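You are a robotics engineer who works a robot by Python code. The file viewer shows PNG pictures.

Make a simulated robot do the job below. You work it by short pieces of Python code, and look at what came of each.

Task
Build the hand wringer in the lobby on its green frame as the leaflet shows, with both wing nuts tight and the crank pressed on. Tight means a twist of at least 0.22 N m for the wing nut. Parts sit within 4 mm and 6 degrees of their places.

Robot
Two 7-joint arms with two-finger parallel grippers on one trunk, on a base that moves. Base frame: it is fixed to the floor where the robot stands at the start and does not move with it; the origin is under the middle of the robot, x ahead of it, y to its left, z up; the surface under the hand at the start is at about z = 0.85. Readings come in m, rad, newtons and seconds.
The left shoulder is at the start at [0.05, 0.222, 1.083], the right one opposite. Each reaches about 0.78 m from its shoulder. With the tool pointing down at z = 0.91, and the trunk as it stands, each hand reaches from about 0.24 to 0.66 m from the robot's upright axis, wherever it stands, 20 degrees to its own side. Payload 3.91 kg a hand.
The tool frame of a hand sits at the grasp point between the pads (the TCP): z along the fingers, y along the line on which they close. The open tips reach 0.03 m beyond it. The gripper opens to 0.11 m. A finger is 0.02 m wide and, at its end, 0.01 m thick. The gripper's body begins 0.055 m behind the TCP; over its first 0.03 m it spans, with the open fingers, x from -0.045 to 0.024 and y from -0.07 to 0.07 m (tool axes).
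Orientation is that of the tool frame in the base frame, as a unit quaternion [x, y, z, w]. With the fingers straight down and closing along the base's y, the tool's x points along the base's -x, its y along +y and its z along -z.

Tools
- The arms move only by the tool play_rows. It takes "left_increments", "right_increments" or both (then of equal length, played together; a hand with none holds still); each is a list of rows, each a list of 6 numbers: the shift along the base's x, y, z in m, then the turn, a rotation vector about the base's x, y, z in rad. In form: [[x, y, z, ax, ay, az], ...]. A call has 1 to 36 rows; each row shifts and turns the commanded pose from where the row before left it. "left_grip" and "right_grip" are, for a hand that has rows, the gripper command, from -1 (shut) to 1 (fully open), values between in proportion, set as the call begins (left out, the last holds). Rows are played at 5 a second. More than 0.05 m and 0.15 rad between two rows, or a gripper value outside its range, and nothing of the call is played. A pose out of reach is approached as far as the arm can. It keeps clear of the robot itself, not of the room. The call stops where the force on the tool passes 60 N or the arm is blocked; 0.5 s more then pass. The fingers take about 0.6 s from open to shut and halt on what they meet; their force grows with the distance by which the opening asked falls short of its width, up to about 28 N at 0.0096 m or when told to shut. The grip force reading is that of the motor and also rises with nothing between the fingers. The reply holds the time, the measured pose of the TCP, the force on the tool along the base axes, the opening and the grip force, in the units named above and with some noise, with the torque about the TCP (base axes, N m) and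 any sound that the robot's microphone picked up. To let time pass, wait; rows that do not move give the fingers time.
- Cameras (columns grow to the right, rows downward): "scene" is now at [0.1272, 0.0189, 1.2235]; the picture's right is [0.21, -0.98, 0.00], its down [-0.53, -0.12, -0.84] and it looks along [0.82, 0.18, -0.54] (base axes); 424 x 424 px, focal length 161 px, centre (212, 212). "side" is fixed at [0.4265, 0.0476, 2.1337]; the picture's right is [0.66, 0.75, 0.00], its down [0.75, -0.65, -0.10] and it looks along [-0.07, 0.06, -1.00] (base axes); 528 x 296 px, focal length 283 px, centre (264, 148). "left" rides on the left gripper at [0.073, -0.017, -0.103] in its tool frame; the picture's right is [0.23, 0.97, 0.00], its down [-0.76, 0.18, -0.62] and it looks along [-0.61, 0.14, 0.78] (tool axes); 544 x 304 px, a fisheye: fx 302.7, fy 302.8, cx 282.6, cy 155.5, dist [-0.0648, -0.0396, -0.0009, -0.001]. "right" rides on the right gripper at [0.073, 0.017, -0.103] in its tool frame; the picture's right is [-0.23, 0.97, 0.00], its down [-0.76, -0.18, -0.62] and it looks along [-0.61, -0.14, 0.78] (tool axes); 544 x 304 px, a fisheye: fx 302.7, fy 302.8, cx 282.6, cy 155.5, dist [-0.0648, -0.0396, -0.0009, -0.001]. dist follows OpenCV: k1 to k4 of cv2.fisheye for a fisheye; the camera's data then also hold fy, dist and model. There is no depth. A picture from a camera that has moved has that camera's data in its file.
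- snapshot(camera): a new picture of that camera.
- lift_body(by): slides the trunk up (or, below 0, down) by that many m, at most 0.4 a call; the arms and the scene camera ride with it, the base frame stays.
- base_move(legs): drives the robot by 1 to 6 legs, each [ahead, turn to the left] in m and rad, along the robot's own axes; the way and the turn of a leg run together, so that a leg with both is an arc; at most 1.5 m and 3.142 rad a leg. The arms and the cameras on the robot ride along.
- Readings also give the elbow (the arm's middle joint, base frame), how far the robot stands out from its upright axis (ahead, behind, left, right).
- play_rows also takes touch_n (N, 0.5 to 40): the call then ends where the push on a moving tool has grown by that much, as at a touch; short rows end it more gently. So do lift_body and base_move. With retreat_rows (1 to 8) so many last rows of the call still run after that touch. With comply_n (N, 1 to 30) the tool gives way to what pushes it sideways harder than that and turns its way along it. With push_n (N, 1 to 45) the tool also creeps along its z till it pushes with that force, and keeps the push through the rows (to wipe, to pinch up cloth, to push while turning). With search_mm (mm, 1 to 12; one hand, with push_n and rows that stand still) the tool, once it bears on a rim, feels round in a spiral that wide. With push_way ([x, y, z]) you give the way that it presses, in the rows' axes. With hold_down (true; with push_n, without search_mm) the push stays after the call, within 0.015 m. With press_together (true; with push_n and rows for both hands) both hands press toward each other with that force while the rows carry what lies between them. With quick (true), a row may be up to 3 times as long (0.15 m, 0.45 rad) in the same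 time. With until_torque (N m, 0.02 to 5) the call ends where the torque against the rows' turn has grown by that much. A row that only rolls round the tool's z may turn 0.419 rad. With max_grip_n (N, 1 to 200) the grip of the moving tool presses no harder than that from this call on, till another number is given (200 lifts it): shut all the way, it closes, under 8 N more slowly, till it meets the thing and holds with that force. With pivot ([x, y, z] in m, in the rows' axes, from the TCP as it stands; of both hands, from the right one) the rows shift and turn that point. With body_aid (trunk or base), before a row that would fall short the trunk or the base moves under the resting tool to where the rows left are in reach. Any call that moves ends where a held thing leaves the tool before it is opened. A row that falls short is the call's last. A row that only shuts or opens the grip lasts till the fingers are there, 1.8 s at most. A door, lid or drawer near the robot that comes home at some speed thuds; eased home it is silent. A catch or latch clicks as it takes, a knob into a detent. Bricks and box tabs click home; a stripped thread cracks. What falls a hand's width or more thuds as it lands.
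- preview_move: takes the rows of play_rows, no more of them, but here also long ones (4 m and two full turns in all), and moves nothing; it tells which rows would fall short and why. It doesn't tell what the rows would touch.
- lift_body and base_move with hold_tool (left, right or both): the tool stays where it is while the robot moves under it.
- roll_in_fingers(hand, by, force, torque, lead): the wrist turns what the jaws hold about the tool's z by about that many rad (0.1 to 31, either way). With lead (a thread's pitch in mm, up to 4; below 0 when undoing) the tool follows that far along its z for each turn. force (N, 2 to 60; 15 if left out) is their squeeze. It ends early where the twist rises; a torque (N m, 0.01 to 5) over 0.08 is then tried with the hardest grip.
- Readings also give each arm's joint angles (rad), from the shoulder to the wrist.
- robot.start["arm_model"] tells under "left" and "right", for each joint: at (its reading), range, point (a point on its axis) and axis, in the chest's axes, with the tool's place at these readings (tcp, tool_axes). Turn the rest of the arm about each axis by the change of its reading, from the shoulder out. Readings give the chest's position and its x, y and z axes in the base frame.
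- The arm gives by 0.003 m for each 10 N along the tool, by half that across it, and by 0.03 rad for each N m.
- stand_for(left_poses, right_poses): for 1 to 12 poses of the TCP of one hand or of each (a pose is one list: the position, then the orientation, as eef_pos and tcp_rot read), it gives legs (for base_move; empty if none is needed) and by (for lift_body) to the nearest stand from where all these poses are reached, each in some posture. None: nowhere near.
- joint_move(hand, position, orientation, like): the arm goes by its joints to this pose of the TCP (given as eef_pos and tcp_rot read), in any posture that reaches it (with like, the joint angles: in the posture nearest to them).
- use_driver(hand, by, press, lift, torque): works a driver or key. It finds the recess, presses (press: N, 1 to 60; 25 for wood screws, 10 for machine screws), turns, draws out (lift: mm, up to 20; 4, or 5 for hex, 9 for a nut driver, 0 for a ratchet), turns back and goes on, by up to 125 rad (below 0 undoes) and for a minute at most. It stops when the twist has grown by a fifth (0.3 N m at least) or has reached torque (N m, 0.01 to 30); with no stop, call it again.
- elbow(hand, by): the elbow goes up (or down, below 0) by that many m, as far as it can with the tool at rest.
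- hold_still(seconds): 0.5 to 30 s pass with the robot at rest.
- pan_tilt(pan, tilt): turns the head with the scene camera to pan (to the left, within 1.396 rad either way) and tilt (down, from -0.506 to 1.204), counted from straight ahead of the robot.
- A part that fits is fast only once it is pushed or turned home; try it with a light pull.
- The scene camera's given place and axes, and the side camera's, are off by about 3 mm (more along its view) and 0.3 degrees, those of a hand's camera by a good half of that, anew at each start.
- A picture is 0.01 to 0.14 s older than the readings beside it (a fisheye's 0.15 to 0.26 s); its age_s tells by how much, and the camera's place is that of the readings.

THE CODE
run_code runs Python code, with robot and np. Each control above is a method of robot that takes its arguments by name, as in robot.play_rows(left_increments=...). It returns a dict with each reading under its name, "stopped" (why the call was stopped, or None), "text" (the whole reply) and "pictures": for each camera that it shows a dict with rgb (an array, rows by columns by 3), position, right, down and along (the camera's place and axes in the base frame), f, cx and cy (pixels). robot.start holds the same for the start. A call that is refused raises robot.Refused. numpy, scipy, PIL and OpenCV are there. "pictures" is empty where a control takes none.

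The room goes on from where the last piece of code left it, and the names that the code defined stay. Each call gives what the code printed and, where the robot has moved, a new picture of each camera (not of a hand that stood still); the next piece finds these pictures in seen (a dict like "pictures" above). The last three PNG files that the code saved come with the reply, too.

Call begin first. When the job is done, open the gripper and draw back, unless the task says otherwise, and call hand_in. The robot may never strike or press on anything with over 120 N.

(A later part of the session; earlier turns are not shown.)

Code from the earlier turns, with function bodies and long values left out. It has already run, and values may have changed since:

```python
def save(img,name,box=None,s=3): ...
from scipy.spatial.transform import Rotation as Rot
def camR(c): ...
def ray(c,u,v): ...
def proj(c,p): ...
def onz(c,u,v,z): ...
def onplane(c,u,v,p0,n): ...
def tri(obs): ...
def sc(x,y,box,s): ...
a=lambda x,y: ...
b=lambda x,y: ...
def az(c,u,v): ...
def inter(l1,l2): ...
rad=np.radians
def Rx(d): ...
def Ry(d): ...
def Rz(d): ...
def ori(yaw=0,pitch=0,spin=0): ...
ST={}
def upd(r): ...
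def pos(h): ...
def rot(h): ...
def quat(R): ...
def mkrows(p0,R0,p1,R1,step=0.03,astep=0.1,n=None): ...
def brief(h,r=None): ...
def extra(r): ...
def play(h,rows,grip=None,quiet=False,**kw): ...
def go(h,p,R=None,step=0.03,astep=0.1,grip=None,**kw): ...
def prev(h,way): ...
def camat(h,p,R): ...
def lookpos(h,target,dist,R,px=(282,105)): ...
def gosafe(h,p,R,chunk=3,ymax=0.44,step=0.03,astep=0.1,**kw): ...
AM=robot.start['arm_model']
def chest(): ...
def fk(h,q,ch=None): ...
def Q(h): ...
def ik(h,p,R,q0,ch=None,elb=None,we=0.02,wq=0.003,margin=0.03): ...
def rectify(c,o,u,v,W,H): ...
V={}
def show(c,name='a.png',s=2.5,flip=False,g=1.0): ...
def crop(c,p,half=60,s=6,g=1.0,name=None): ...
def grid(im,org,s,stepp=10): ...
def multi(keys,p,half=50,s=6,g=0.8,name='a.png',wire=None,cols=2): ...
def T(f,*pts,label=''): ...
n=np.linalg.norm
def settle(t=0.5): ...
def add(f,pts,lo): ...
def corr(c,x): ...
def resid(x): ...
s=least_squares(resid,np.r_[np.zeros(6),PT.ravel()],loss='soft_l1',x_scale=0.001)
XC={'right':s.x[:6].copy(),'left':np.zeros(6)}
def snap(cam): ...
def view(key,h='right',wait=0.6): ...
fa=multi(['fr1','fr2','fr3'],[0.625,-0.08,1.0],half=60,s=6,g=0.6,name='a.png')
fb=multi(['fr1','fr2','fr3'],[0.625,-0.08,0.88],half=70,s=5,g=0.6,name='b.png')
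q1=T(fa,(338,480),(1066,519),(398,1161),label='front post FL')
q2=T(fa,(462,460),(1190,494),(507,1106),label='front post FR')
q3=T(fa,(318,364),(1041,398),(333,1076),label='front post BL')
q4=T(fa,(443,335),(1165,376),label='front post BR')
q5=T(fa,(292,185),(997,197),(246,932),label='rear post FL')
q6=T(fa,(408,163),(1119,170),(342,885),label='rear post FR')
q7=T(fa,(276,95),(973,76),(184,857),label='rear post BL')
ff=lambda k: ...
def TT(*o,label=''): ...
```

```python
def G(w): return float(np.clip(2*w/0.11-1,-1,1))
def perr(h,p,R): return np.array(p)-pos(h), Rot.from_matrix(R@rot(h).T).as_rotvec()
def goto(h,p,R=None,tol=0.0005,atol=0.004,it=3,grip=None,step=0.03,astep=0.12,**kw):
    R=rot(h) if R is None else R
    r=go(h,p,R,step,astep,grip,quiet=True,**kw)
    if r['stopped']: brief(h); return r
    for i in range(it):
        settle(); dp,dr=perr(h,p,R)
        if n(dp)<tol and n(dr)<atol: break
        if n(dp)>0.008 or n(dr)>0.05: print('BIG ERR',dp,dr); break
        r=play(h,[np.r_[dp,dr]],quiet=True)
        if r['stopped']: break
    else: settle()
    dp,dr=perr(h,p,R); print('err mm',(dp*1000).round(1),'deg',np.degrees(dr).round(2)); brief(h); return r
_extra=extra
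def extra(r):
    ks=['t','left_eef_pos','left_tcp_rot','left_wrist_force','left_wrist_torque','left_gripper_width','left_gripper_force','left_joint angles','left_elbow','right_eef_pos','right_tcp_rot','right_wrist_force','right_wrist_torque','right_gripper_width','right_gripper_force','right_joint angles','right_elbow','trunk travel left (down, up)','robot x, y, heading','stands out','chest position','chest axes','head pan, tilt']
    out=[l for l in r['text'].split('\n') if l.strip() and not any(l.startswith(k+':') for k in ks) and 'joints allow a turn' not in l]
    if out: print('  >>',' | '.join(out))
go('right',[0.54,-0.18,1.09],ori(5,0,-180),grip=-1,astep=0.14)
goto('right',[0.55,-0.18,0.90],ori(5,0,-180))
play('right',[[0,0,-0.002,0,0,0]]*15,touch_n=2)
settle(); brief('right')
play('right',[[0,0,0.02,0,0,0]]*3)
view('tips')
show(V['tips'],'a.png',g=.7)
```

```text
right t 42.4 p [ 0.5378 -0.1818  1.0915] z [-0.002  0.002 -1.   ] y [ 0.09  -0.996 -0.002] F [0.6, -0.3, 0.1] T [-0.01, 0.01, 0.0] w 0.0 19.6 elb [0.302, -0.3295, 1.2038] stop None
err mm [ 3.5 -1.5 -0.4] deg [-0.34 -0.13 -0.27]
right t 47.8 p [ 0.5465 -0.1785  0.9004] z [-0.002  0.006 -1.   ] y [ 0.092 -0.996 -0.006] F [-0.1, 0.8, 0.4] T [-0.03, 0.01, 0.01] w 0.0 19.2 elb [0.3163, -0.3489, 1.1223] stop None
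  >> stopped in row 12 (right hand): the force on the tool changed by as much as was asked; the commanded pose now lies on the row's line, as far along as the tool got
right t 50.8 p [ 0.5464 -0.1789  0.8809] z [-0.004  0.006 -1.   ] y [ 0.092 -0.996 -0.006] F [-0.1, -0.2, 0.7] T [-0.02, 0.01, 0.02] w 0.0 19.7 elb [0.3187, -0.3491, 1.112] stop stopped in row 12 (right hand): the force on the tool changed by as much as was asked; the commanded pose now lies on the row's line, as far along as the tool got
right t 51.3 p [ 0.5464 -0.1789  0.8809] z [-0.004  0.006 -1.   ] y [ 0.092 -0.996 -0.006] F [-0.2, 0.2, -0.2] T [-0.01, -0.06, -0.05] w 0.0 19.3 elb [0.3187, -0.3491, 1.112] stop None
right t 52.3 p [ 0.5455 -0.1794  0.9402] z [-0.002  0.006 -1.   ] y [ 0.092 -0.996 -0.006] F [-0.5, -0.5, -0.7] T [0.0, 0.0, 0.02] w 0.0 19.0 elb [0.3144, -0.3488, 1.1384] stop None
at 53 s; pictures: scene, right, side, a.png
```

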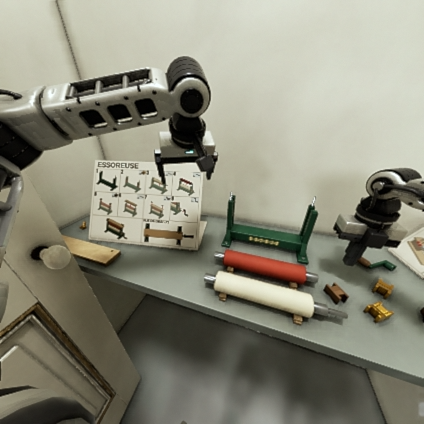

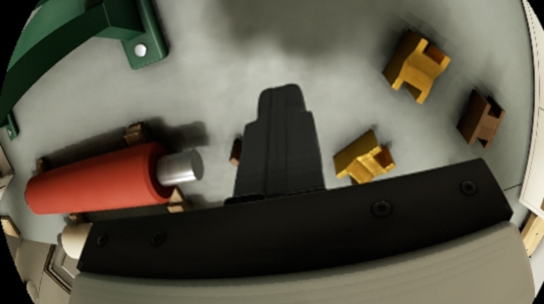

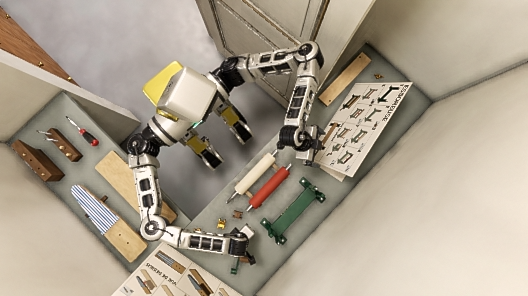

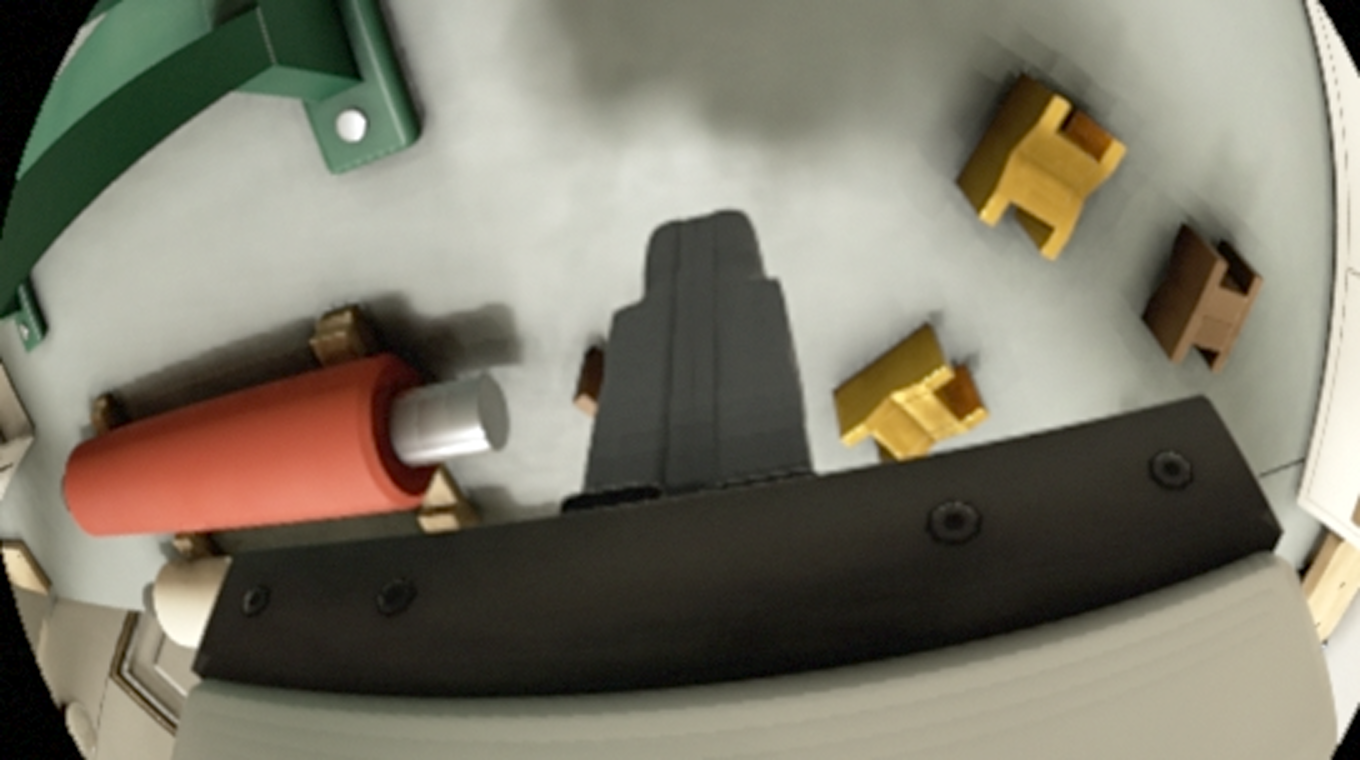

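```python
p0=pos('right').copy(); cum=np.zeros(3)
for d in [(1,0,0)]*4+[(-1,0,0)]*5+[(0,1,0)]*3+[(0,-1,0)]*4+[(0,0,1)]*2+[(0,0,-1)]*3:
    d=np.array(d)*0.001; cum+=d
    play('right',[np.r_[d,0,0,0]],quiet=True); a_=pos('right')-p0; settle()
    print((cum*1000).round(1),(a_*1000).round(1),((pos('right')-p0)*1000).round(1),ST['chest position'],Q('right'))
```

```text
[1. 0. 0.] [2.2 1.7 0.3] [2.1 1.8 0.2] [-0.0004, -0.0, 1.0846] [ 1.789  0.506 -1.791  1.23  -1.349  1.527  0.607]
[2. 0. 0.] [1.6 0.6 0.3] [1.5 0.7 0.2] [-0.0004, -0.0, 1.0846] [ 1.787  0.504 -1.791  1.223 -1.349  1.529  0.602]
[3. 0. 0.] [4.2 0.3 0.5] [4.1 0.3 0.4] [-0.0004, -0.0, 1.0846] [ 1.787  0.501 -1.791  1.216 -1.349  1.529  0.6  ]
[4. 0. 0.] [5.2 1.1 1.3] [5.1 1.2 1.2] [-0.0004, -0.0, 1.0846] [ 1.785  0.496 -1.791  1.204 -1.349  1.529  0.593]
[3. 0. 0.] [4.7 1.4 1.8] [4.9 1.  1.3] [-0.0004, -0.0, 1.0846] [ 1.787  0.499 -1.791  1.213 -1.349  1.531  0.599]
[2. 0. 0.] [ 3.7  0.5 -1.5] [ 3.8  0.5 -1.3] [-0.0004, -0.0, 1.0846] [ 1.787  0.503 -1.791  1.22  -1.351  1.529  0.6  ]
[1. 0. 0.] [2.7 1.5 0.4] [2.8 1.4 0.5] [-0.0004, -0.0, 1.0846] [ 1.789  0.506 -1.791  1.227 -1.351  1.529  0.606]
[0. 0. 0.] [2.8 1.4 0.4] [2.8 1.3 0.4] [-0.0004, -0.0, 1.0846] [ 1.789  0.506 -1.791  1.227 -1.351  1.529  0.606]
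[-1.  0.  0.] [ 0.  -0.3  0. ] [ 0.2 -0.4  0.1] [-0.0004, -0.0, 1.0846] [ 1.791  0.513 -1.791  1.239 -1.351  1.529  0.611]
[-1.  1.  0.] [-0.3  2.6 -0.8] [-0.2  2.6 -0.7] [-0.0004, -0.0, 1.0846] [ 1.791  0.511 -1.789  1.244 -1.351  1.529  0.616]
[-1.  2.  0.] [-0.8  2.3  0.7] [-0.5  1.9  1. ] [-0.0004, -0.0, 1.0846] [ 1.789  0.508 -1.789  1.239 -1.351  1.527  0.616]
[-1.  3.  0.] [-0.5  1.9  1.1] [-0.5  2.   1.1] [-0.0004, -0.0, 1.0846] [ 1.789  0.508 -1.789  1.239 -1.351  1.527  0.616]
[-1.  2.  0.] [-0.5  2.   1.1] [-0.5  2.   1.1] [-0.0004, -0.0, 1.0846] [ 1.789  0.508 -1.789  1.239 -1.351  1.527  0.616]
[-1.  1.  0.] [-0.5  0.9  0.1] [-0.5  1.  -0.1] [-0.0004, -0.0, 1.0846] [ 1.789  0.511 -1.789  1.241 -1.351  1.527  0.613]
[-1.  0.  0.] [ 0.3  0.1 -0.9] [ 0.3 -0.1 -1. ] [-0.0004, -0.0, 1.0846] [ 1.787  0.511 -1.791  1.239 -1.353  1.525  0.611]
[-1. -1.  0.] [-0.6  0.6 -1.2] [-0.5  0.5 -1.1] [-0.0004, -0.0, 1.0846] [ 1.787  0.515 -1.791  1.246 -1.353  1.525  0.613]
[-1. -1.  1.] [-0.9 -1.5 -0.4] [-0.9 -1.6 -0.3] [-0.0004, -0.0, 1.0846] [ 1.789  0.517 -1.789  1.243 -1.353  1.529  0.609]
[-1. -1.  2.] [ 0.3 -1.3  1.5] [ 0.3 -1.1  1.6] [-0.0004, -0.0, 1.0846] [ 1.791  0.515 -1.789  1.244 -1.351  1.531  0.613]
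[-1. -1.  1.] [ 1.2 -0.7  1.9] [ 1.1 -0.7  2.2] [-0.0004, -0.0, 1.0846] [ 1.789  0.513 -1.789  1.239 -1.353  1.529  0.609]
[-1. -1.  0.] [ 0.  -0.2  0.5] [-0.1 -0.2  0.4] [-0.0004, -0.0, 1.0846] [ 1.787  0.513 -1.789  1.239 -1.353  1.527  0.609]
[-1. -1. -1.] [-0.1 -0.2  0.4] [-0.1 -0.2  0.5] [-0.0004, -0.0, 1.0846] [ 1.787  0.513 -1.789  1.239 -1.353  1.527  0.609]
at 74 s; pictures: scene, side
```

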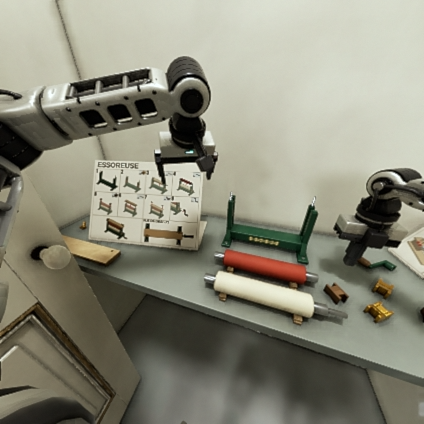

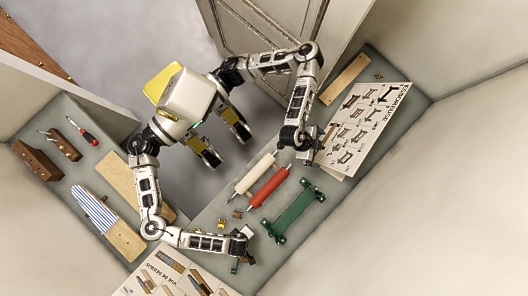

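```python
CMD={}
def resetcmd(h): CMD[h]=[pos(h).copy(),rot(h).copy(),1]
resetcmd('left'); resetcmd('right'); CMD['right'][0]=p0+np.array([-1,-1,-1])*1e-3+np.array([1.3,0.6,0.4])*1e-3; CMD['right'][2]=4
def filt(h):
    c=CMD[h]; dp=pos(h)-c[0]; dr=Rot.from_matrix(rot(h)@c[1].T).as_rotvec()
    if n(dp)>0.006 or n(dr)>0.04: print('  cmd/meas differ',dp,dr); resetcmd(h); return
    k=max(0.2,1/(c[2]+1)); c[0]=c[0]+k*dp; c[1]=Rot.from_rotvec(k*dr).as_matrix()@c[1]; c[2]+=1
def play(h,rows,grip=None,quiet=False,**kw):
    r=None
    for i in range(0,len(rows),36):
        rs=[list(map(float,x)) for x in rows[i:i+36]]
        a={h+'_increments':rs}
        if grip is not None: a[h+'_grip']=float(grip)
        r=upd(robot.play_rows(**a,**kw)); extra(r)
        if r['stopped'] or any(k in kw for k in('comply_n','push_n','pivot','body_aid')) or 'out of reach' in r['text']: resetcmd(h)
        else:
            for x in rs: CMD[h][0]=CMD[h][0]+x[:3]; CMD[h][1]=Rot.from_rotvec(x[3:]).as_matrix()@CMD[h][1]
        if r['stopped']: break
    if not quiet: brief(h)
    return r
def brief(h,r=None):
    R=rot(h); s=ST['stopped']
    print(h[0],'t',ST['t'],'p',pos(h),'dcmd',((pos(h)-CMD[h][0])*1e3).round(1),'z',R[:,2].round(3),'y',R[:,1].round(3),'F',ST[h+'_wrist_force'],'T',ST[h+'_wrist_torque'],'w',ST[h+'_gripper_width'],ST[h+'_gripper_force'],'elb',ST[h+'_elbow'],'STOP' if s else '')
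def go(h,p,R=None,step=0.03,astep=0.12,grip=None,free=True,quiet=False,**kw):
    R=CMD[h][1] if R is None else R
    r=play(h,mkrows(CMD[h][0],CMD[h][1],p,R,step,astep),grip,quiet=True,**kw)
    if free and not r['stopped']: settle(); filt(h)
    if not quiet: brief(h)
    return r
def rel(h,d,step=0.03,**kw): return go(h,CMD[h][0]+np.array(d),None,step,**kw)
def grip(h,w,**kw):
    r=play(h,[[0]*6]*2,grip=G(w) if w>0 else -1,quiet=True,**kw); settle(); brief(h); return r
FY=4.67; FX=np.array([np.cos(rad(FY)),np.sin(rad(FY)),0]); FYv=np.array([-FX[1],FX[0],0]); Z=np.array([0,0,1.])
SR=np.array([0.635,-0.0826,0]); SL=np.array([0.6148,0.1645,0]); FC=(SR+SL)/2
def blockwire(c,R,L=0.041,W=0.028,H=0.024,core=0.0234,gw=0.017):
    a,b,g,k=L/2,W/2,gw/2,core/2
    top=np.array([[a,b],[-a,b],[-a,g],[-k,g],[-k,-g],[-a,-g],[-a,-b],[a,-b],[a,-g],[k,-g],[k,g],[a,g],[a,b]])
    t=np.c_[top,np.zeros(len(top))]
    segs=[t]+[np.array([[x,y,0],[x,y,-H]]) for x in(a,-a) for y in (b,-b)]
    return [s@R.T+c for s in segs]
b1=np.array([0.4597,-0.2321,0.872]); Rb=ori(-232.7)
go('right',[b1[0],b1[1],0.94],Rb,grip=G(0.055)); go('right',[b1[0],b1[1],0.915],Rb); view('g1')
f=multi(['g1'],b1,half=100,s=5,wire=blockwire(b1,Rz(-52.7)),cols=1)
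```

```text
r t 76.2 p [ 0.4589 -0.2336  0.9382] dcmd [-0.6 -1.2 -1.4] z [ 0.003 -0.004 -1.   ] y [-0.794 -0.608  0.   ] F [0.0, 0.6, -0.3] T [-0.02, 0.03, 0.03] w 0.0553 0.0 elb [0.2522, -0.434, 1.1471] 
r t 77.4 p [ 0.4593 -0.2321  0.9165] dcmd [-0.3  0.   1.2] z [ 0.003 -0.004 -1.   ] y [-0.794 -0.608  0.   ] F [0.4, -0.3, -0.2] T [0.02, 0.0, 0.01] w 0.0553 0.0 elb [0.2553, -0.4306, 1.1376]
at 78 s; pictures: scene, right, side, a.png
```

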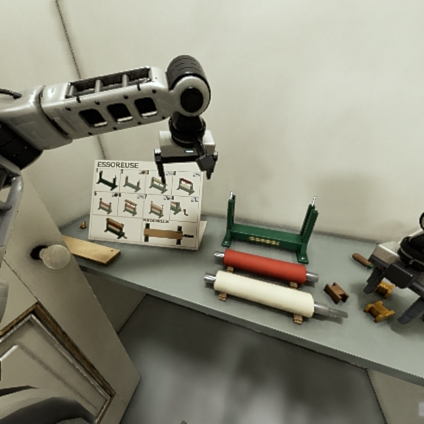

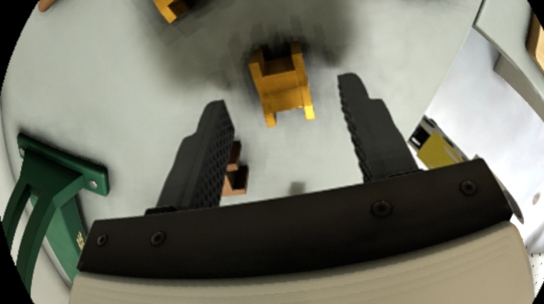

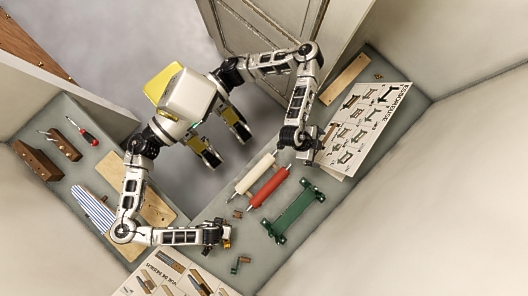

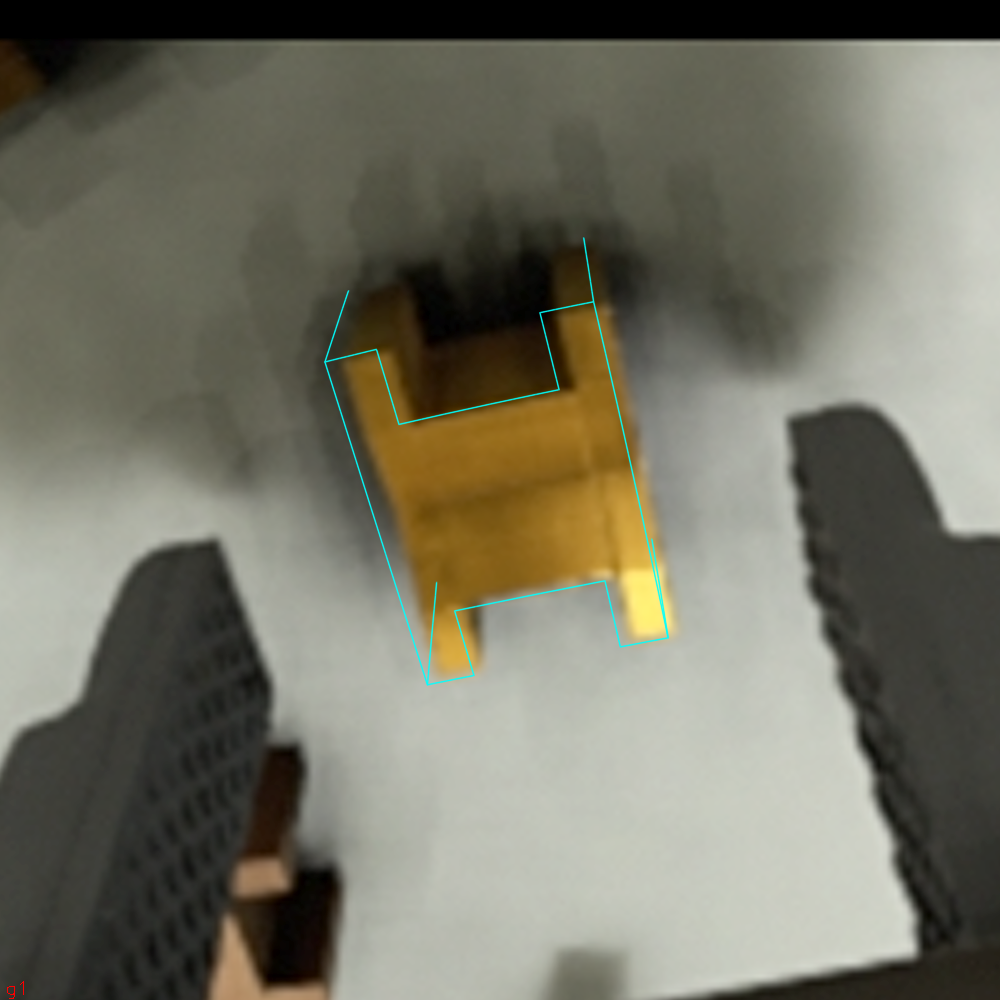

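```python
go('right',[0.45,-0.22,1.0],ori(-200))
q0=Q('left'); print(q0)
for q1 in ([2.75,0.1,-0.2,0.9,0.3,-0.2,1.0],):
    for t in np.linspace(0,1,9):
        q=q0+(np.array(q1)-q0)*t; p_,R_,pts,_=fk('left',q); print(round(t,2),'elb',pts[3],'wr',pts[5],'tcp',p_,'z',R_[:,2].round(2))
```

```text
r t 79.8 p [ 0.4479 -0.2199  1.0009] dcmd [-1.7  0.1  0.7] z [ 0.005  0.003 -1.   ] y [-0.348 -0.937 -0.005] F [0.9, -0.4, 0.2] T [0.02, 0.0, 0.0] w 0.0553 0.1 elb [0.2477, -0.4286, 1.1717] 
[ 2.244  0.785 -1.751  1.803  1.478 -1.791  1.566]
0.0 elb [0.2268 0.4186 1.2198] wr [0.3876 0.1873 1.2828] tcp [0.4733 0.2545 1.1271] z [ 0.45  0.35 -0.82]
0.12 elb [0.2272 0.3984 1.2445] wr [0.3539 0.1686 1.3647] tcp [0.5053 0.1947 1.253 ] z [ 0.8   0.14 -0.59]
0.25 elb [0.2235 0.3775 1.2681] wr [0.3045 0.1576 1.4366] tcp [0.4888 0.1416 1.3932] z [ 0.97 -0.08 -0.23]
0.38 elb [0.2163 0.3562 1.2901] wr [0.2461 0.1557 1.4957] tcp [0.4265 0.1055 1.5274] z [ 0.95 -0.26  0.17]
0.5 elb [0.206  0.3346 1.3101] wr [0.1856 0.1628 1.5411] tcp [0.3321 0.0924 1.6395] z [ 0.77 -0.37  0.52]
0.62 elb [0.193  0.3129 1.3277] wr [0.1294 0.177  1.5742] tcp [0.2243 0.1028 1.7212] z [ 0.5  -0.39  0.77]
0.75 elb [0.1781 0.2912 1.3426] wr [0.0827 0.195  1.5975] tcp [0.1212 0.1311 1.7723] z [ 0.2  -0.34  0.92]
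0.88 elb [0.1616 0.2695 1.3549] wr [0.0482 0.2127 1.6141] tcp [0.0354 0.1684 1.7985] z [-0.07 -0.23  0.97]
1.0 elb [0.1441 0.2479 1.3643] wr [0.0267 0.2252 1.6269] tcp [-0.0272  0.2043  1.808 ] z [-0.28 -0.11  0.95]
at 80 s; pictures: scene, right, side
```

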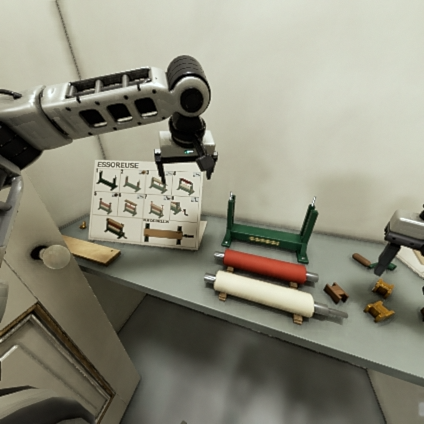

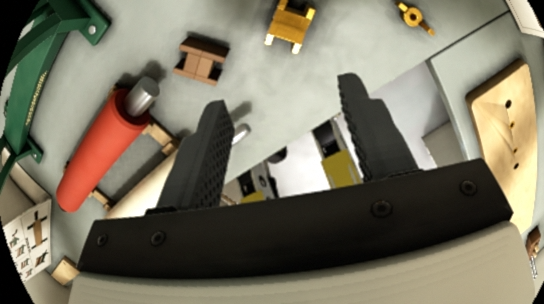

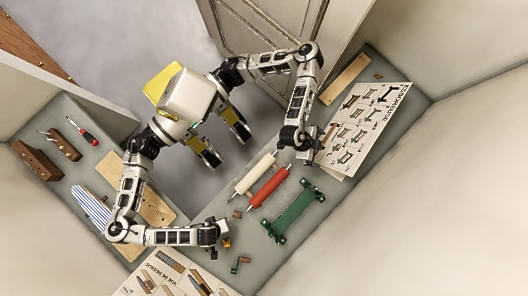

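```python
def jmove(h,q,show_=True):
    p_,R_,pts,_=fk(h,q)
    r=upd(robot.joint_move(hand=h,position=p_.tolist(),orientation=quat(R_),like=[float(x) for x in q])); extra(r); resetcmd(h)
    if show_: print(h,Q(h),'elb',ST[h+'_elbow'],'tcp',pos(h),'out',ST['stands out'],r['stopped'])
    return r
q1=np.array([2.75,0.1,-0.2,0.9,0.3,-0.2,1.0]); QL0=q0.copy()
for t in (0.12,0.25,0.4,0.55):
    r=jmove('left',q0+(q1-q0)*t)
    if r['stopped'] or ST['left_elbow'][1]>0.42: break
upd(robot.pan_tilt(pan=0.3,tilt=-0.5)); save(snap('scene'),'a.png',None,2)
```

```text
left [ 2.309  0.703 -1.569  1.696  1.342 -1.599  1.503] elb [0.2277, 0.399, 1.2451] tcp [0.5051 0.1972 1.2478] out [0.559, 0.293, 0.461, 0.495] None
left [ 2.398  0.621 -1.403  1.587  1.201 -1.372  1.442] elb [0.2167, 0.381, 1.274] tcp [0.4895 0.1415 1.394 ] out [0.538, 0.293, 0.446, 0.495] None
left [ 2.445  0.506 -1.127  1.433  1.004 -1.159  1.335] elb [0.2155, 0.3517, 1.2984] tcp [0.411  0.101  1.5537] out [0.538, 0.293, 0.424, 0.495] None
left [ 2.519  0.405 -0.894  1.311  0.82  -0.922  1.26 ] elb [0.201, 0.3252, 1.3202] tcp [0.2911 0.0939 1.6778] out [0.538, 0.293, 0.4, 0.495] None
at 86 s; pictures: scene, left, side, a.png
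```

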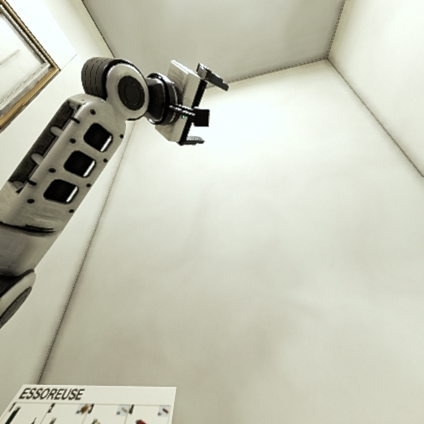

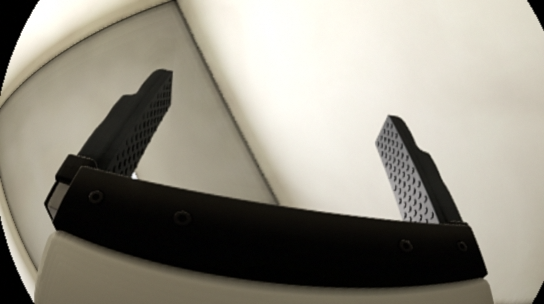

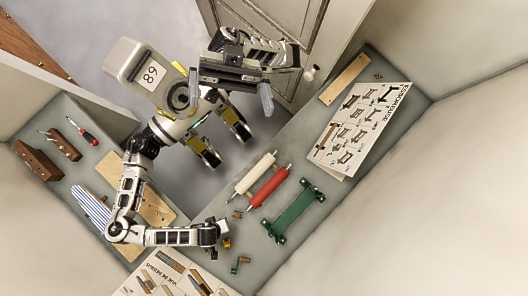

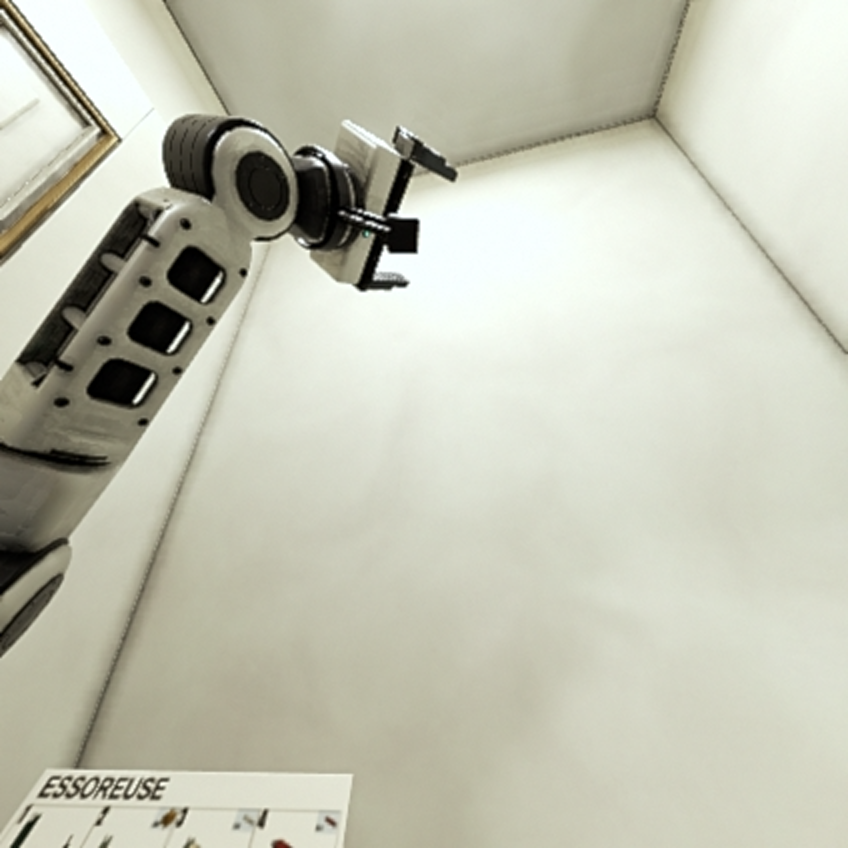

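```python
for t in (0.7,0.85,1.0):
    r=jmove('left',q0+(q1-q0)*t)
    if r['stopped']: break
upd(robot.pan_tilt(pan=0.0,tilt=1.2)); HD=snap('scene'); save(HD,'a.png',None,2.5)
go('right',[0.47,-0.10,1.10],ori(0,0,-180)); view('body'); show(V['body'],'b.png')
upd(robot.pan_tilt(pan=0.2,tilt=0.57))
save(snap('side'),'c.png',(90,20,330,240),5)
```

```text
left [ 2.611  0.309 -0.679  1.159  0.665 -0.672  1.168] elb [0.1824, 0.3026, 1.3414] tcp [0.161  0.1186 1.7585] out [0.538, 0.293, 0.373, 0.496] None
left [ 2.667  0.19  -0.401  1.035  0.489 -0.449  1.044] elb [0.1697, 0.2694, 1.3516] tcp [0.0533 0.1615 1.7974] out [0.538, 0.293, 0.335, 0.495] None
left [ 2.749  0.101 -0.197  0.901  0.318 -0.199  0.983] elb [0.1466, 0.249, 1.3673] tcp [-0.0253  0.2061  1.81  ] out [0.538, 0.293, 0.302, 0.495] None
r t 93.4 p [ 0.4705 -0.0982  1.1006] dcmd [0.4 1.4 0.5] z [-0.002  0.    -1.   ] y [-0.004 -1.     0.   ] F [-0.3, -0.1, -0.3] T [0.01, 0.03, 0.0] w 0.0553 0.0 elb [0.2983, -0.3178, 1.218]
at 95 s; pictures: scene, right, left, side, a.png, b.png, c.png
```

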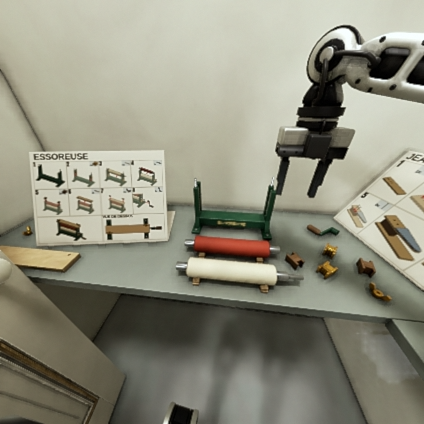

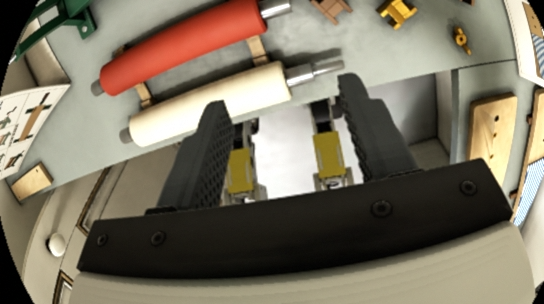

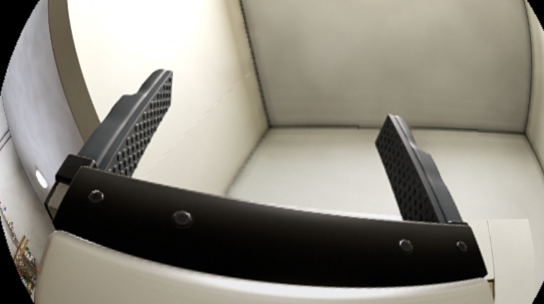

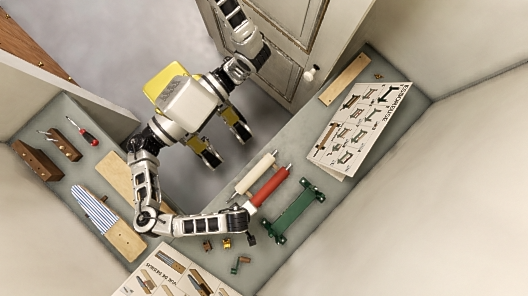

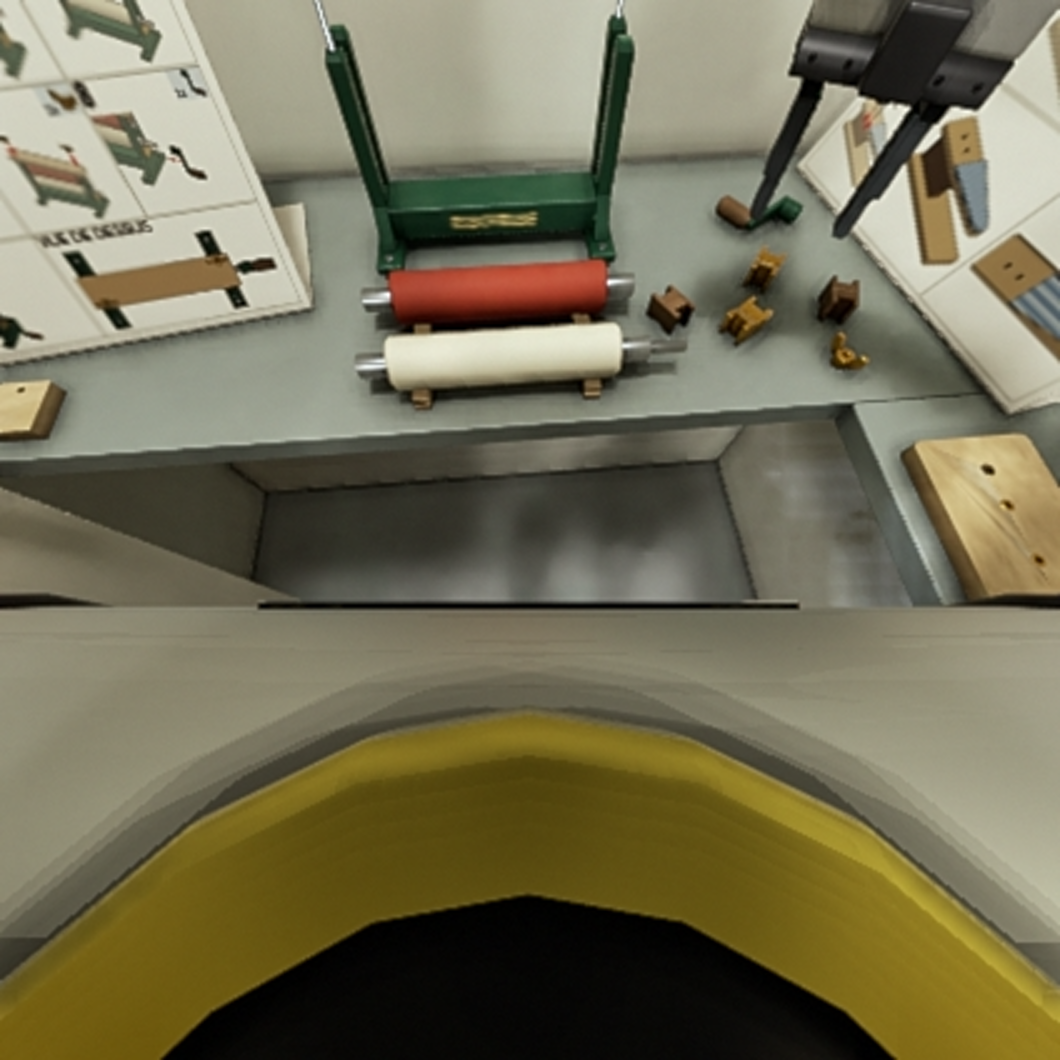

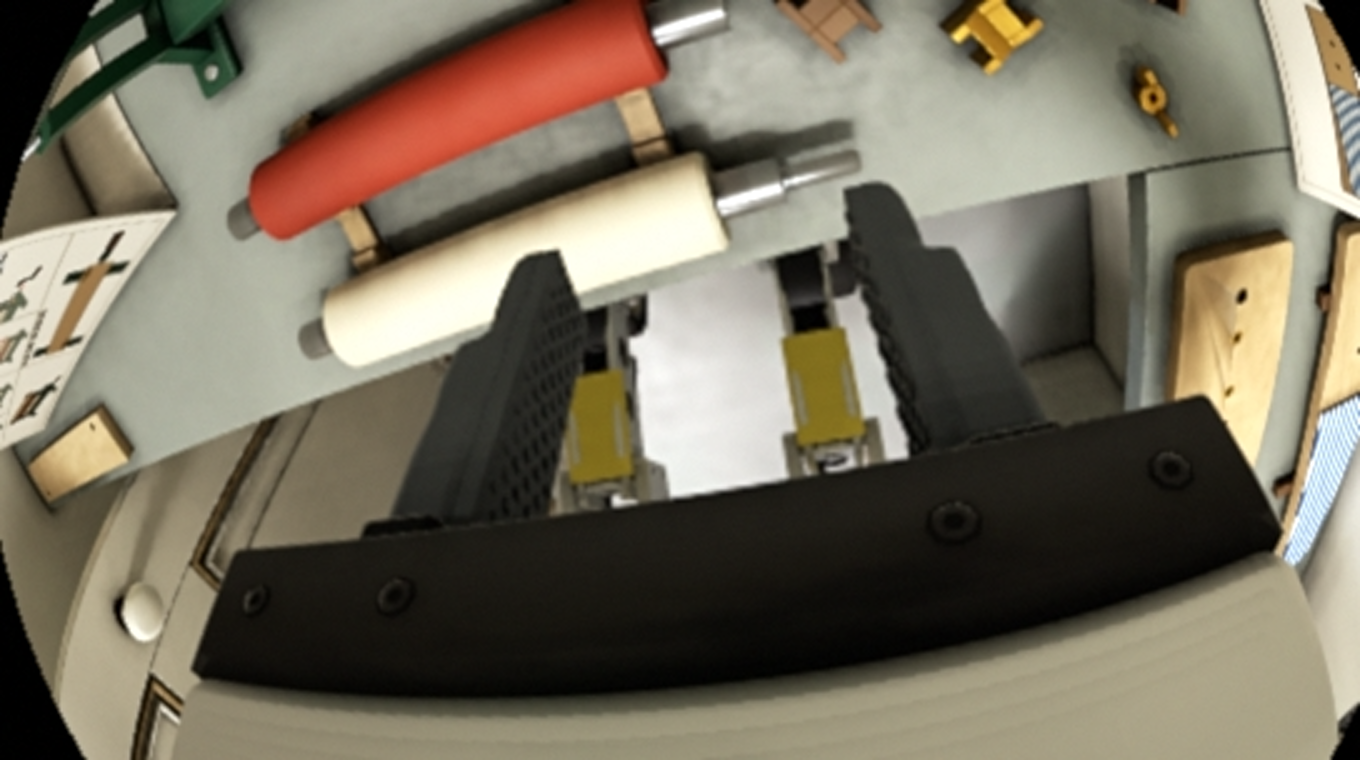

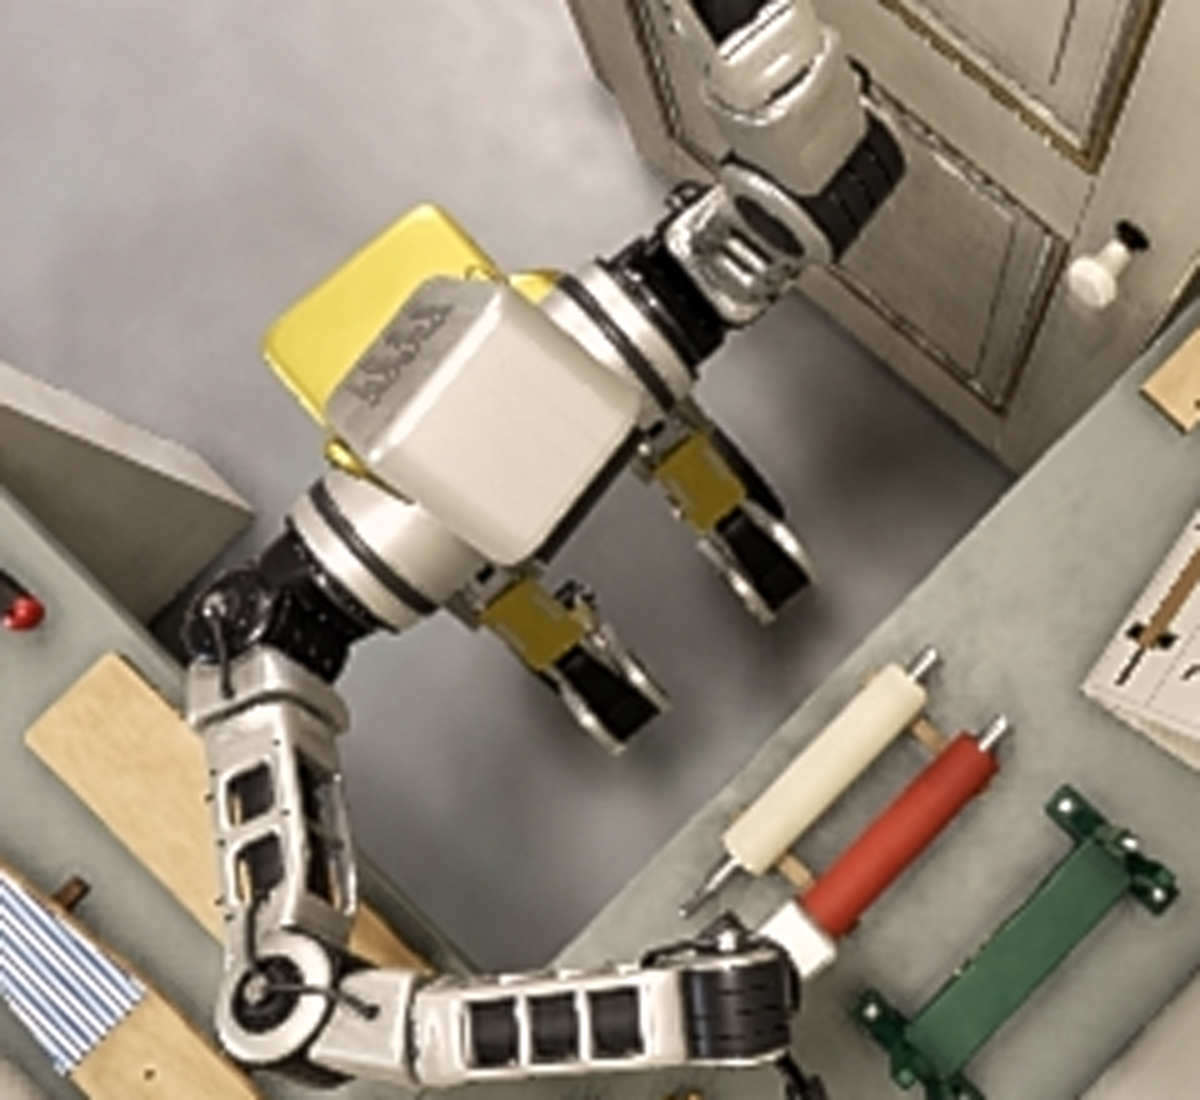

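```python
def tp(gp,R,g=0.02): return np.array(gp)-g*R[:,2]
RT=ori(FY,55,-180); RV=ori(FY,0,-180)
tests={'brass1':([0.46,-0.232,0.884],ori(-232.7)),'beam':(FC+0.93*Z,RV),'beamhi':(FC+1.08*Z,RV),'beamtilt':(tp(FC+0.915*Z,RT),RT),
'Rtop':(tp(SR+1.07*Z,RT),RT),'Rbot':(tp(SR+0.915*Z,RT),RT),'Ltop':(tp(SL+1.07*Z,RT),RT),'Lbot':(tp(SL+0.915*Z,RT),RT),
'Lwood':(SL+1.09*Z,RV),'white':([0.393,0.03,0.89],ori(-85)),'whitehi':([0.393,0.03,1.09],ori(-85)),'nut':([0.417,-0.326,0.885],ori(-100)),'stud':([0.595,0.163,1.09],ori(-100))}
for (bx,by,hd,cz) in [(0.08,0.01,20,1.183),(0.09,0.02,25,1.183)]:
  ch=(np.array([bx,by,cz]),Rz(hd)); print(bx,by,hd)
  for k,(p_,R_) in tests.items():
    q,e1,e2=ik('right',np.array(p_),R_,Q('right'),ch=ch); print('  ',k,q.round(2),round(e1,4),round(e2,3),fk('right',q,ch)[2][3].round(2))
```

```text
0.08 0.01 20
   brass1 [ 1.64  1.61 -2.08  2.27 -1.87  1.24  1.98] 0.0001 0.0 [ 0.31 -0.46  1.17]
   beam [ 1.63  0.5  -1.88  1.36 -1.46  1.31  1.1 ] 0.0 0.0 [ 0.5  -0.21  1.19]
   beamhi [ 1.88  0.51 -1.78  1.33 -1.3   1.58  1.07] 0.0 0.0 [ 0.49 -0.21  1.26]
   beamtilt [ 1.5   0.58 -2.01  1.97 -2.78  1.46  1.99] 0.0001 0.0 [ 0.5  -0.23  1.16]
   Rtop [ 1.81  1.14 -1.81  2.31 -2.47  1.4   1.55] 0.0001 0.0 [ 0.42 -0.38  1.21]
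   Rbot [ 1.9   0.79 -2.54  2.15 -2.83  1.2   2.2 ] 0.006 0.032 [ 0.47 -0.3   1.24]
   Ltop [ 1.87  0.21 -1.87  1.73 -2.26  1.52  1.87] 0.0 0.0 [ 0.48 -0.13  1.26]
   Lbot [ 1.54  0.14 -2.03  1.6  -2.57  1.44  2.05] 0.0001 0.0 [ 0.49 -0.1   1.17]
   Lwood [ 1.84  0.08 -1.76  0.88 -1.26  1.62  1.05] 0.0 0.0 [ 0.48 -0.09  1.26]
   white [ 1.6   0.53 -2.    2.2  -1.8   1.22  0.39] 0.0 0.0 [ 0.5  -0.22  1.18]
   whitehi [ 1.88  0.61 -1.51  2.2  -1.22  1.61  0.3 ] 0.0 0.0 [ 0.48 -0.24  1.26]
   nut [ 1.49  2.   -1.96  2.28 -1.86  1.2  -0.71] 0.0001 0.0 [ 0.2  -0.48  1.18]
   stud [ 1.82  0.13 -1.68  1.02 -1.32  1.64 -0.17] 0.0001 0.0 [ 0.48 -0.1   1.26]
0.09 0.02 25
   brass1 [ 1.65  1.84 -2.11  2.34 -1.92  1.26  1.92] 0.0001 0.0 [ 0.3  -0.45  1.17]
   beam [ 1.65  0.69 -1.9   1.54 -1.49  1.3   1.18] 0.0 0.0 [ 0.52 -0.22  1.2 ]
   beamhi [ 1.91  0.7  -1.79  1.52 -1.31  1.59  1.15] 0.0 0.0 [ 0.51 -0.22  1.26]
   beamtilt [ 1.5   0.72 -2.04  2.1  -2.82  1.52  2.04] 0.0001 0.0 [ 0.52 -0.23  1.16]
   Rtop [ 1.84  1.34 -1.83  2.42 -2.48  1.43  1.52] 0.0001 0.0 [ 0.43 -0.38  1.2 ]
   Rbot [ 1.93  1.   -2.54  2.25 -2.83  1.26  2.1 ] 0.0129 0.066 [ 0.48 -0.31  1.23]
   Ltop [ 1.87  0.35 -1.87  1.88 -2.27  1.61  1.93] 0.0001 0.0 [ 0.51 -0.12  1.26]
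   Lbot [ 1.54  0.28 -2.04  1.75 -2.59  1.53  2.11] 0.0001 0.0 [ 0.52 -0.1   1.17]
   Lwood [ 1.88  0.3  -1.77  1.15 -1.26  1.6   1.18] 0.0 0.0 [ 0.51 -0.1   1.27]
   white [ 1.6   0.65 -2.04  2.32 -1.87  1.23  0.49] 0.0001 0.0 [ 0.52 -0.21  1.18]
   whitehi [ 1.91  0.73 -1.5   2.33 -1.19  1.61  0.39] 0.0 0.0 [ 0.51 -0.23  1.26]
   nut [ 1.41  2.2  -1.95  2.31 -1.86  1.14 -0.8 ] 0.0001 0.0 [ 0.19 -0.46  1.2 ]
   stud [ 1.84  0.33 -1.68  1.25 -1.32  1.63 -0.04] 0.0 0.0 [ 0.51 -0.11  1.26]
at 95 s; pictures: none, as the robot has not moved
```

```python
def margin(h,q):
    rg=np.array(AM[h]['range']); return np.minimum(q-rg[:,0],rg[:,1]-q)
for (bx,by,hd,cz) in [(0.07,0.01,18,1.10),(0.07,0.01,18,1.14),(0.06,0.01,22,1.10),(0.09,0.01,10,1.12)]:
  ch=(np.array([bx,by,cz]),Rz(hd)); print(bx,by,hd,cz)
  for k in ['beamtilt','Rtop','Rbot','Lbot','Lwood','whitehi','stud']:
    p_,R_=tests[k]; out=[]
    for e in [None,np.array([0.35,-0.45,0.95])]:
        q,e1,e2=ik('right',np.array(p_),R_,Q('right'),ch=ch,elb=e,we=0.01); m=margin('right',q); out.append((int(m.argmin()+1),float(m.min().round(2)),round(float(e1),4),fk('right',q,ch)[2][3].round(2).tolist()))
    print('  ',k,out)
```

```text
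0.07 0.01 18 1.1
   beamtilt [(5, 0.28, 0.0001, [0.48, -0.25, 1.12]), (5, 0.22, 0.0001, [0.48, -0.26, 1.09])]
   Rtop [(4, 0.33, 0.0001, [0.41, -0.38, 1.16]), (4, 0.33, 0.0, [0.41, -0.38, 1.15])]
   Rbot [(5, 0.16, 0.0001, [0.42, -0.37, 1.1]), (5, 0.15, 0.0001, [0.42, -0.38, 1.09])]
   Lbot [(5, 0.45, 0.0, [0.47, -0.12, 1.13]), (5, 0.34, 0.0, [0.48, -0.13, 1.1])]
   Lwood [(6, 0.19, 0.0003, [0.43, -0.04, 1.2]), (6, 0.18, 0.0004, [0.43, -0.04, 1.2])]
   whitehi [(6, 0.22, 0.0, [0.46, -0.24, 1.21]), (6, 0.16, 0.0, [0.47, -0.24, 1.19])]
   stud [(6, 0.2, 0.0002, [0.44, -0.07, 1.21]), (6, 0.18, 0.0002, [0.44, -0.07, 1.2])]
0.07 0.01 18 1.14
   beamtilt [(5, 0.18, 0.0001, [0.48, -0.24, 1.14]), (5, 0.11, 0.0001, [0.47, -0.25, 1.1])]
   Rtop [(4, 0.29, 0.0001, [0.41, -0.38, 1.19]), (4, 0.29, 0.0001, [0.41, -0.38, 1.17])]
   Rbot [(5, 0.04, 0.0001, [0.42, -0.37, 1.13]), (5, 0.03, 0.0001, [0.42, -0.37, 1.11])]
   Lbot [(5, 0.38, 0.0001, [0.48, -0.11, 1.15]), (5, 0.24, 0.0, [0.48, -0.13, 1.11])]
   Lwood [(6, 0.28, 0.0001, [0.44, -0.06, 1.23]), (6, 0.26, 0.0002, [0.44, -0.06, 1.22])]
   whitehi [(6, 0.3, 0.0, [0.46, -0.25, 1.23]), (6, 0.21, 0.0, [0.47, -0.24, 1.21])]
   stud [(6, 0.28, 0.0001, [0.45, -0.08, 1.23]), (6, 0.25, 0.0002, [0.45, -0.08, 1.22])]
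0.06 0.01 22 1.1
   beamtilt [(5, 0.27, 0.0001, [0.48, -0.25, 1.12]), (5, 0.21, 0.0001, [0.48, -0.26, 1.09])]
   Rtop [(4, 0.31, 0.0001, [0.4, -0.38, 1.15]), (4, 0.31, 0.0001, [0.41, -0.38, 1.14])]
   Rbot [(5, 0.15, 0.0001, [0.41, -0.37, 1.1]), (5, 0.15, 0.0001, [0.41, -0.37, 1.09])]
   Lbot [(5, 0.44, 0.0001, [0.48, -0.12, 1.13]), (5, 0.33, 0.0, [0.48, -0.13, 1.1])]
   Lwood [(6, 0.2, 0.0002, [0.44, -0.05, 1.21]), (6, 0.19, 0.0002, [0.44, -0.05, 1.2])]
   whitehi [(6, 0.21, 0.0, [0.46, -0.24, 1.21]), (6, 0.16, 0.0, [0.47, -0.23, 1.19])]
   stud [(6, 0.2, 0.0001, [0.45, -0.08, 1.21]), (6, 0.18, 0.0002, [0.45, -0.07, 1.2])]
0.09 0.01 10 1.12
   beamtilt [(5, 0.25, 0.0001, [0.47, -0.25, 1.13]), (5, 0.17, 0.0001, [0.47, -0.26, 1.09])]
   Rtop [(4, 0.36, 0.0001, [0.41, -0.38, 1.19]), (4, 0.36, 0.0, [0.41, -0.38, 1.16])]
   Rbot [(5, 0.12, 0.0001, [0.42, -0.37, 1.11]), (5, 0.1, 0.0001, [0.42, -0.38, 1.09])]
   Lbot [(2, 0.35, 0.0, [0.46, -0.12, 1.14]), (5, 0.31, 0.0, [0.47, -0.13, 1.11])]
   Lwood [(2, 0.03, 0.0039, [0.41, -0.03, 1.2]), (2, 0.03, 0.0039, [0.41, -0.03, 1.2])]
   whitehi [(6, 0.28, 0.0, [0.45, -0.25, 1.23]), (6, 0.19, 0.0, [0.46, -0.24, 1.2])]
   stud [(2, 0.15, 0.0003, [0.42, -0.06, 1.22]), (2, 0.15, 0.0004, [0.42, -0.06, 1.21])]
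at 95 s; pictures: none, as the robot has not moved
```

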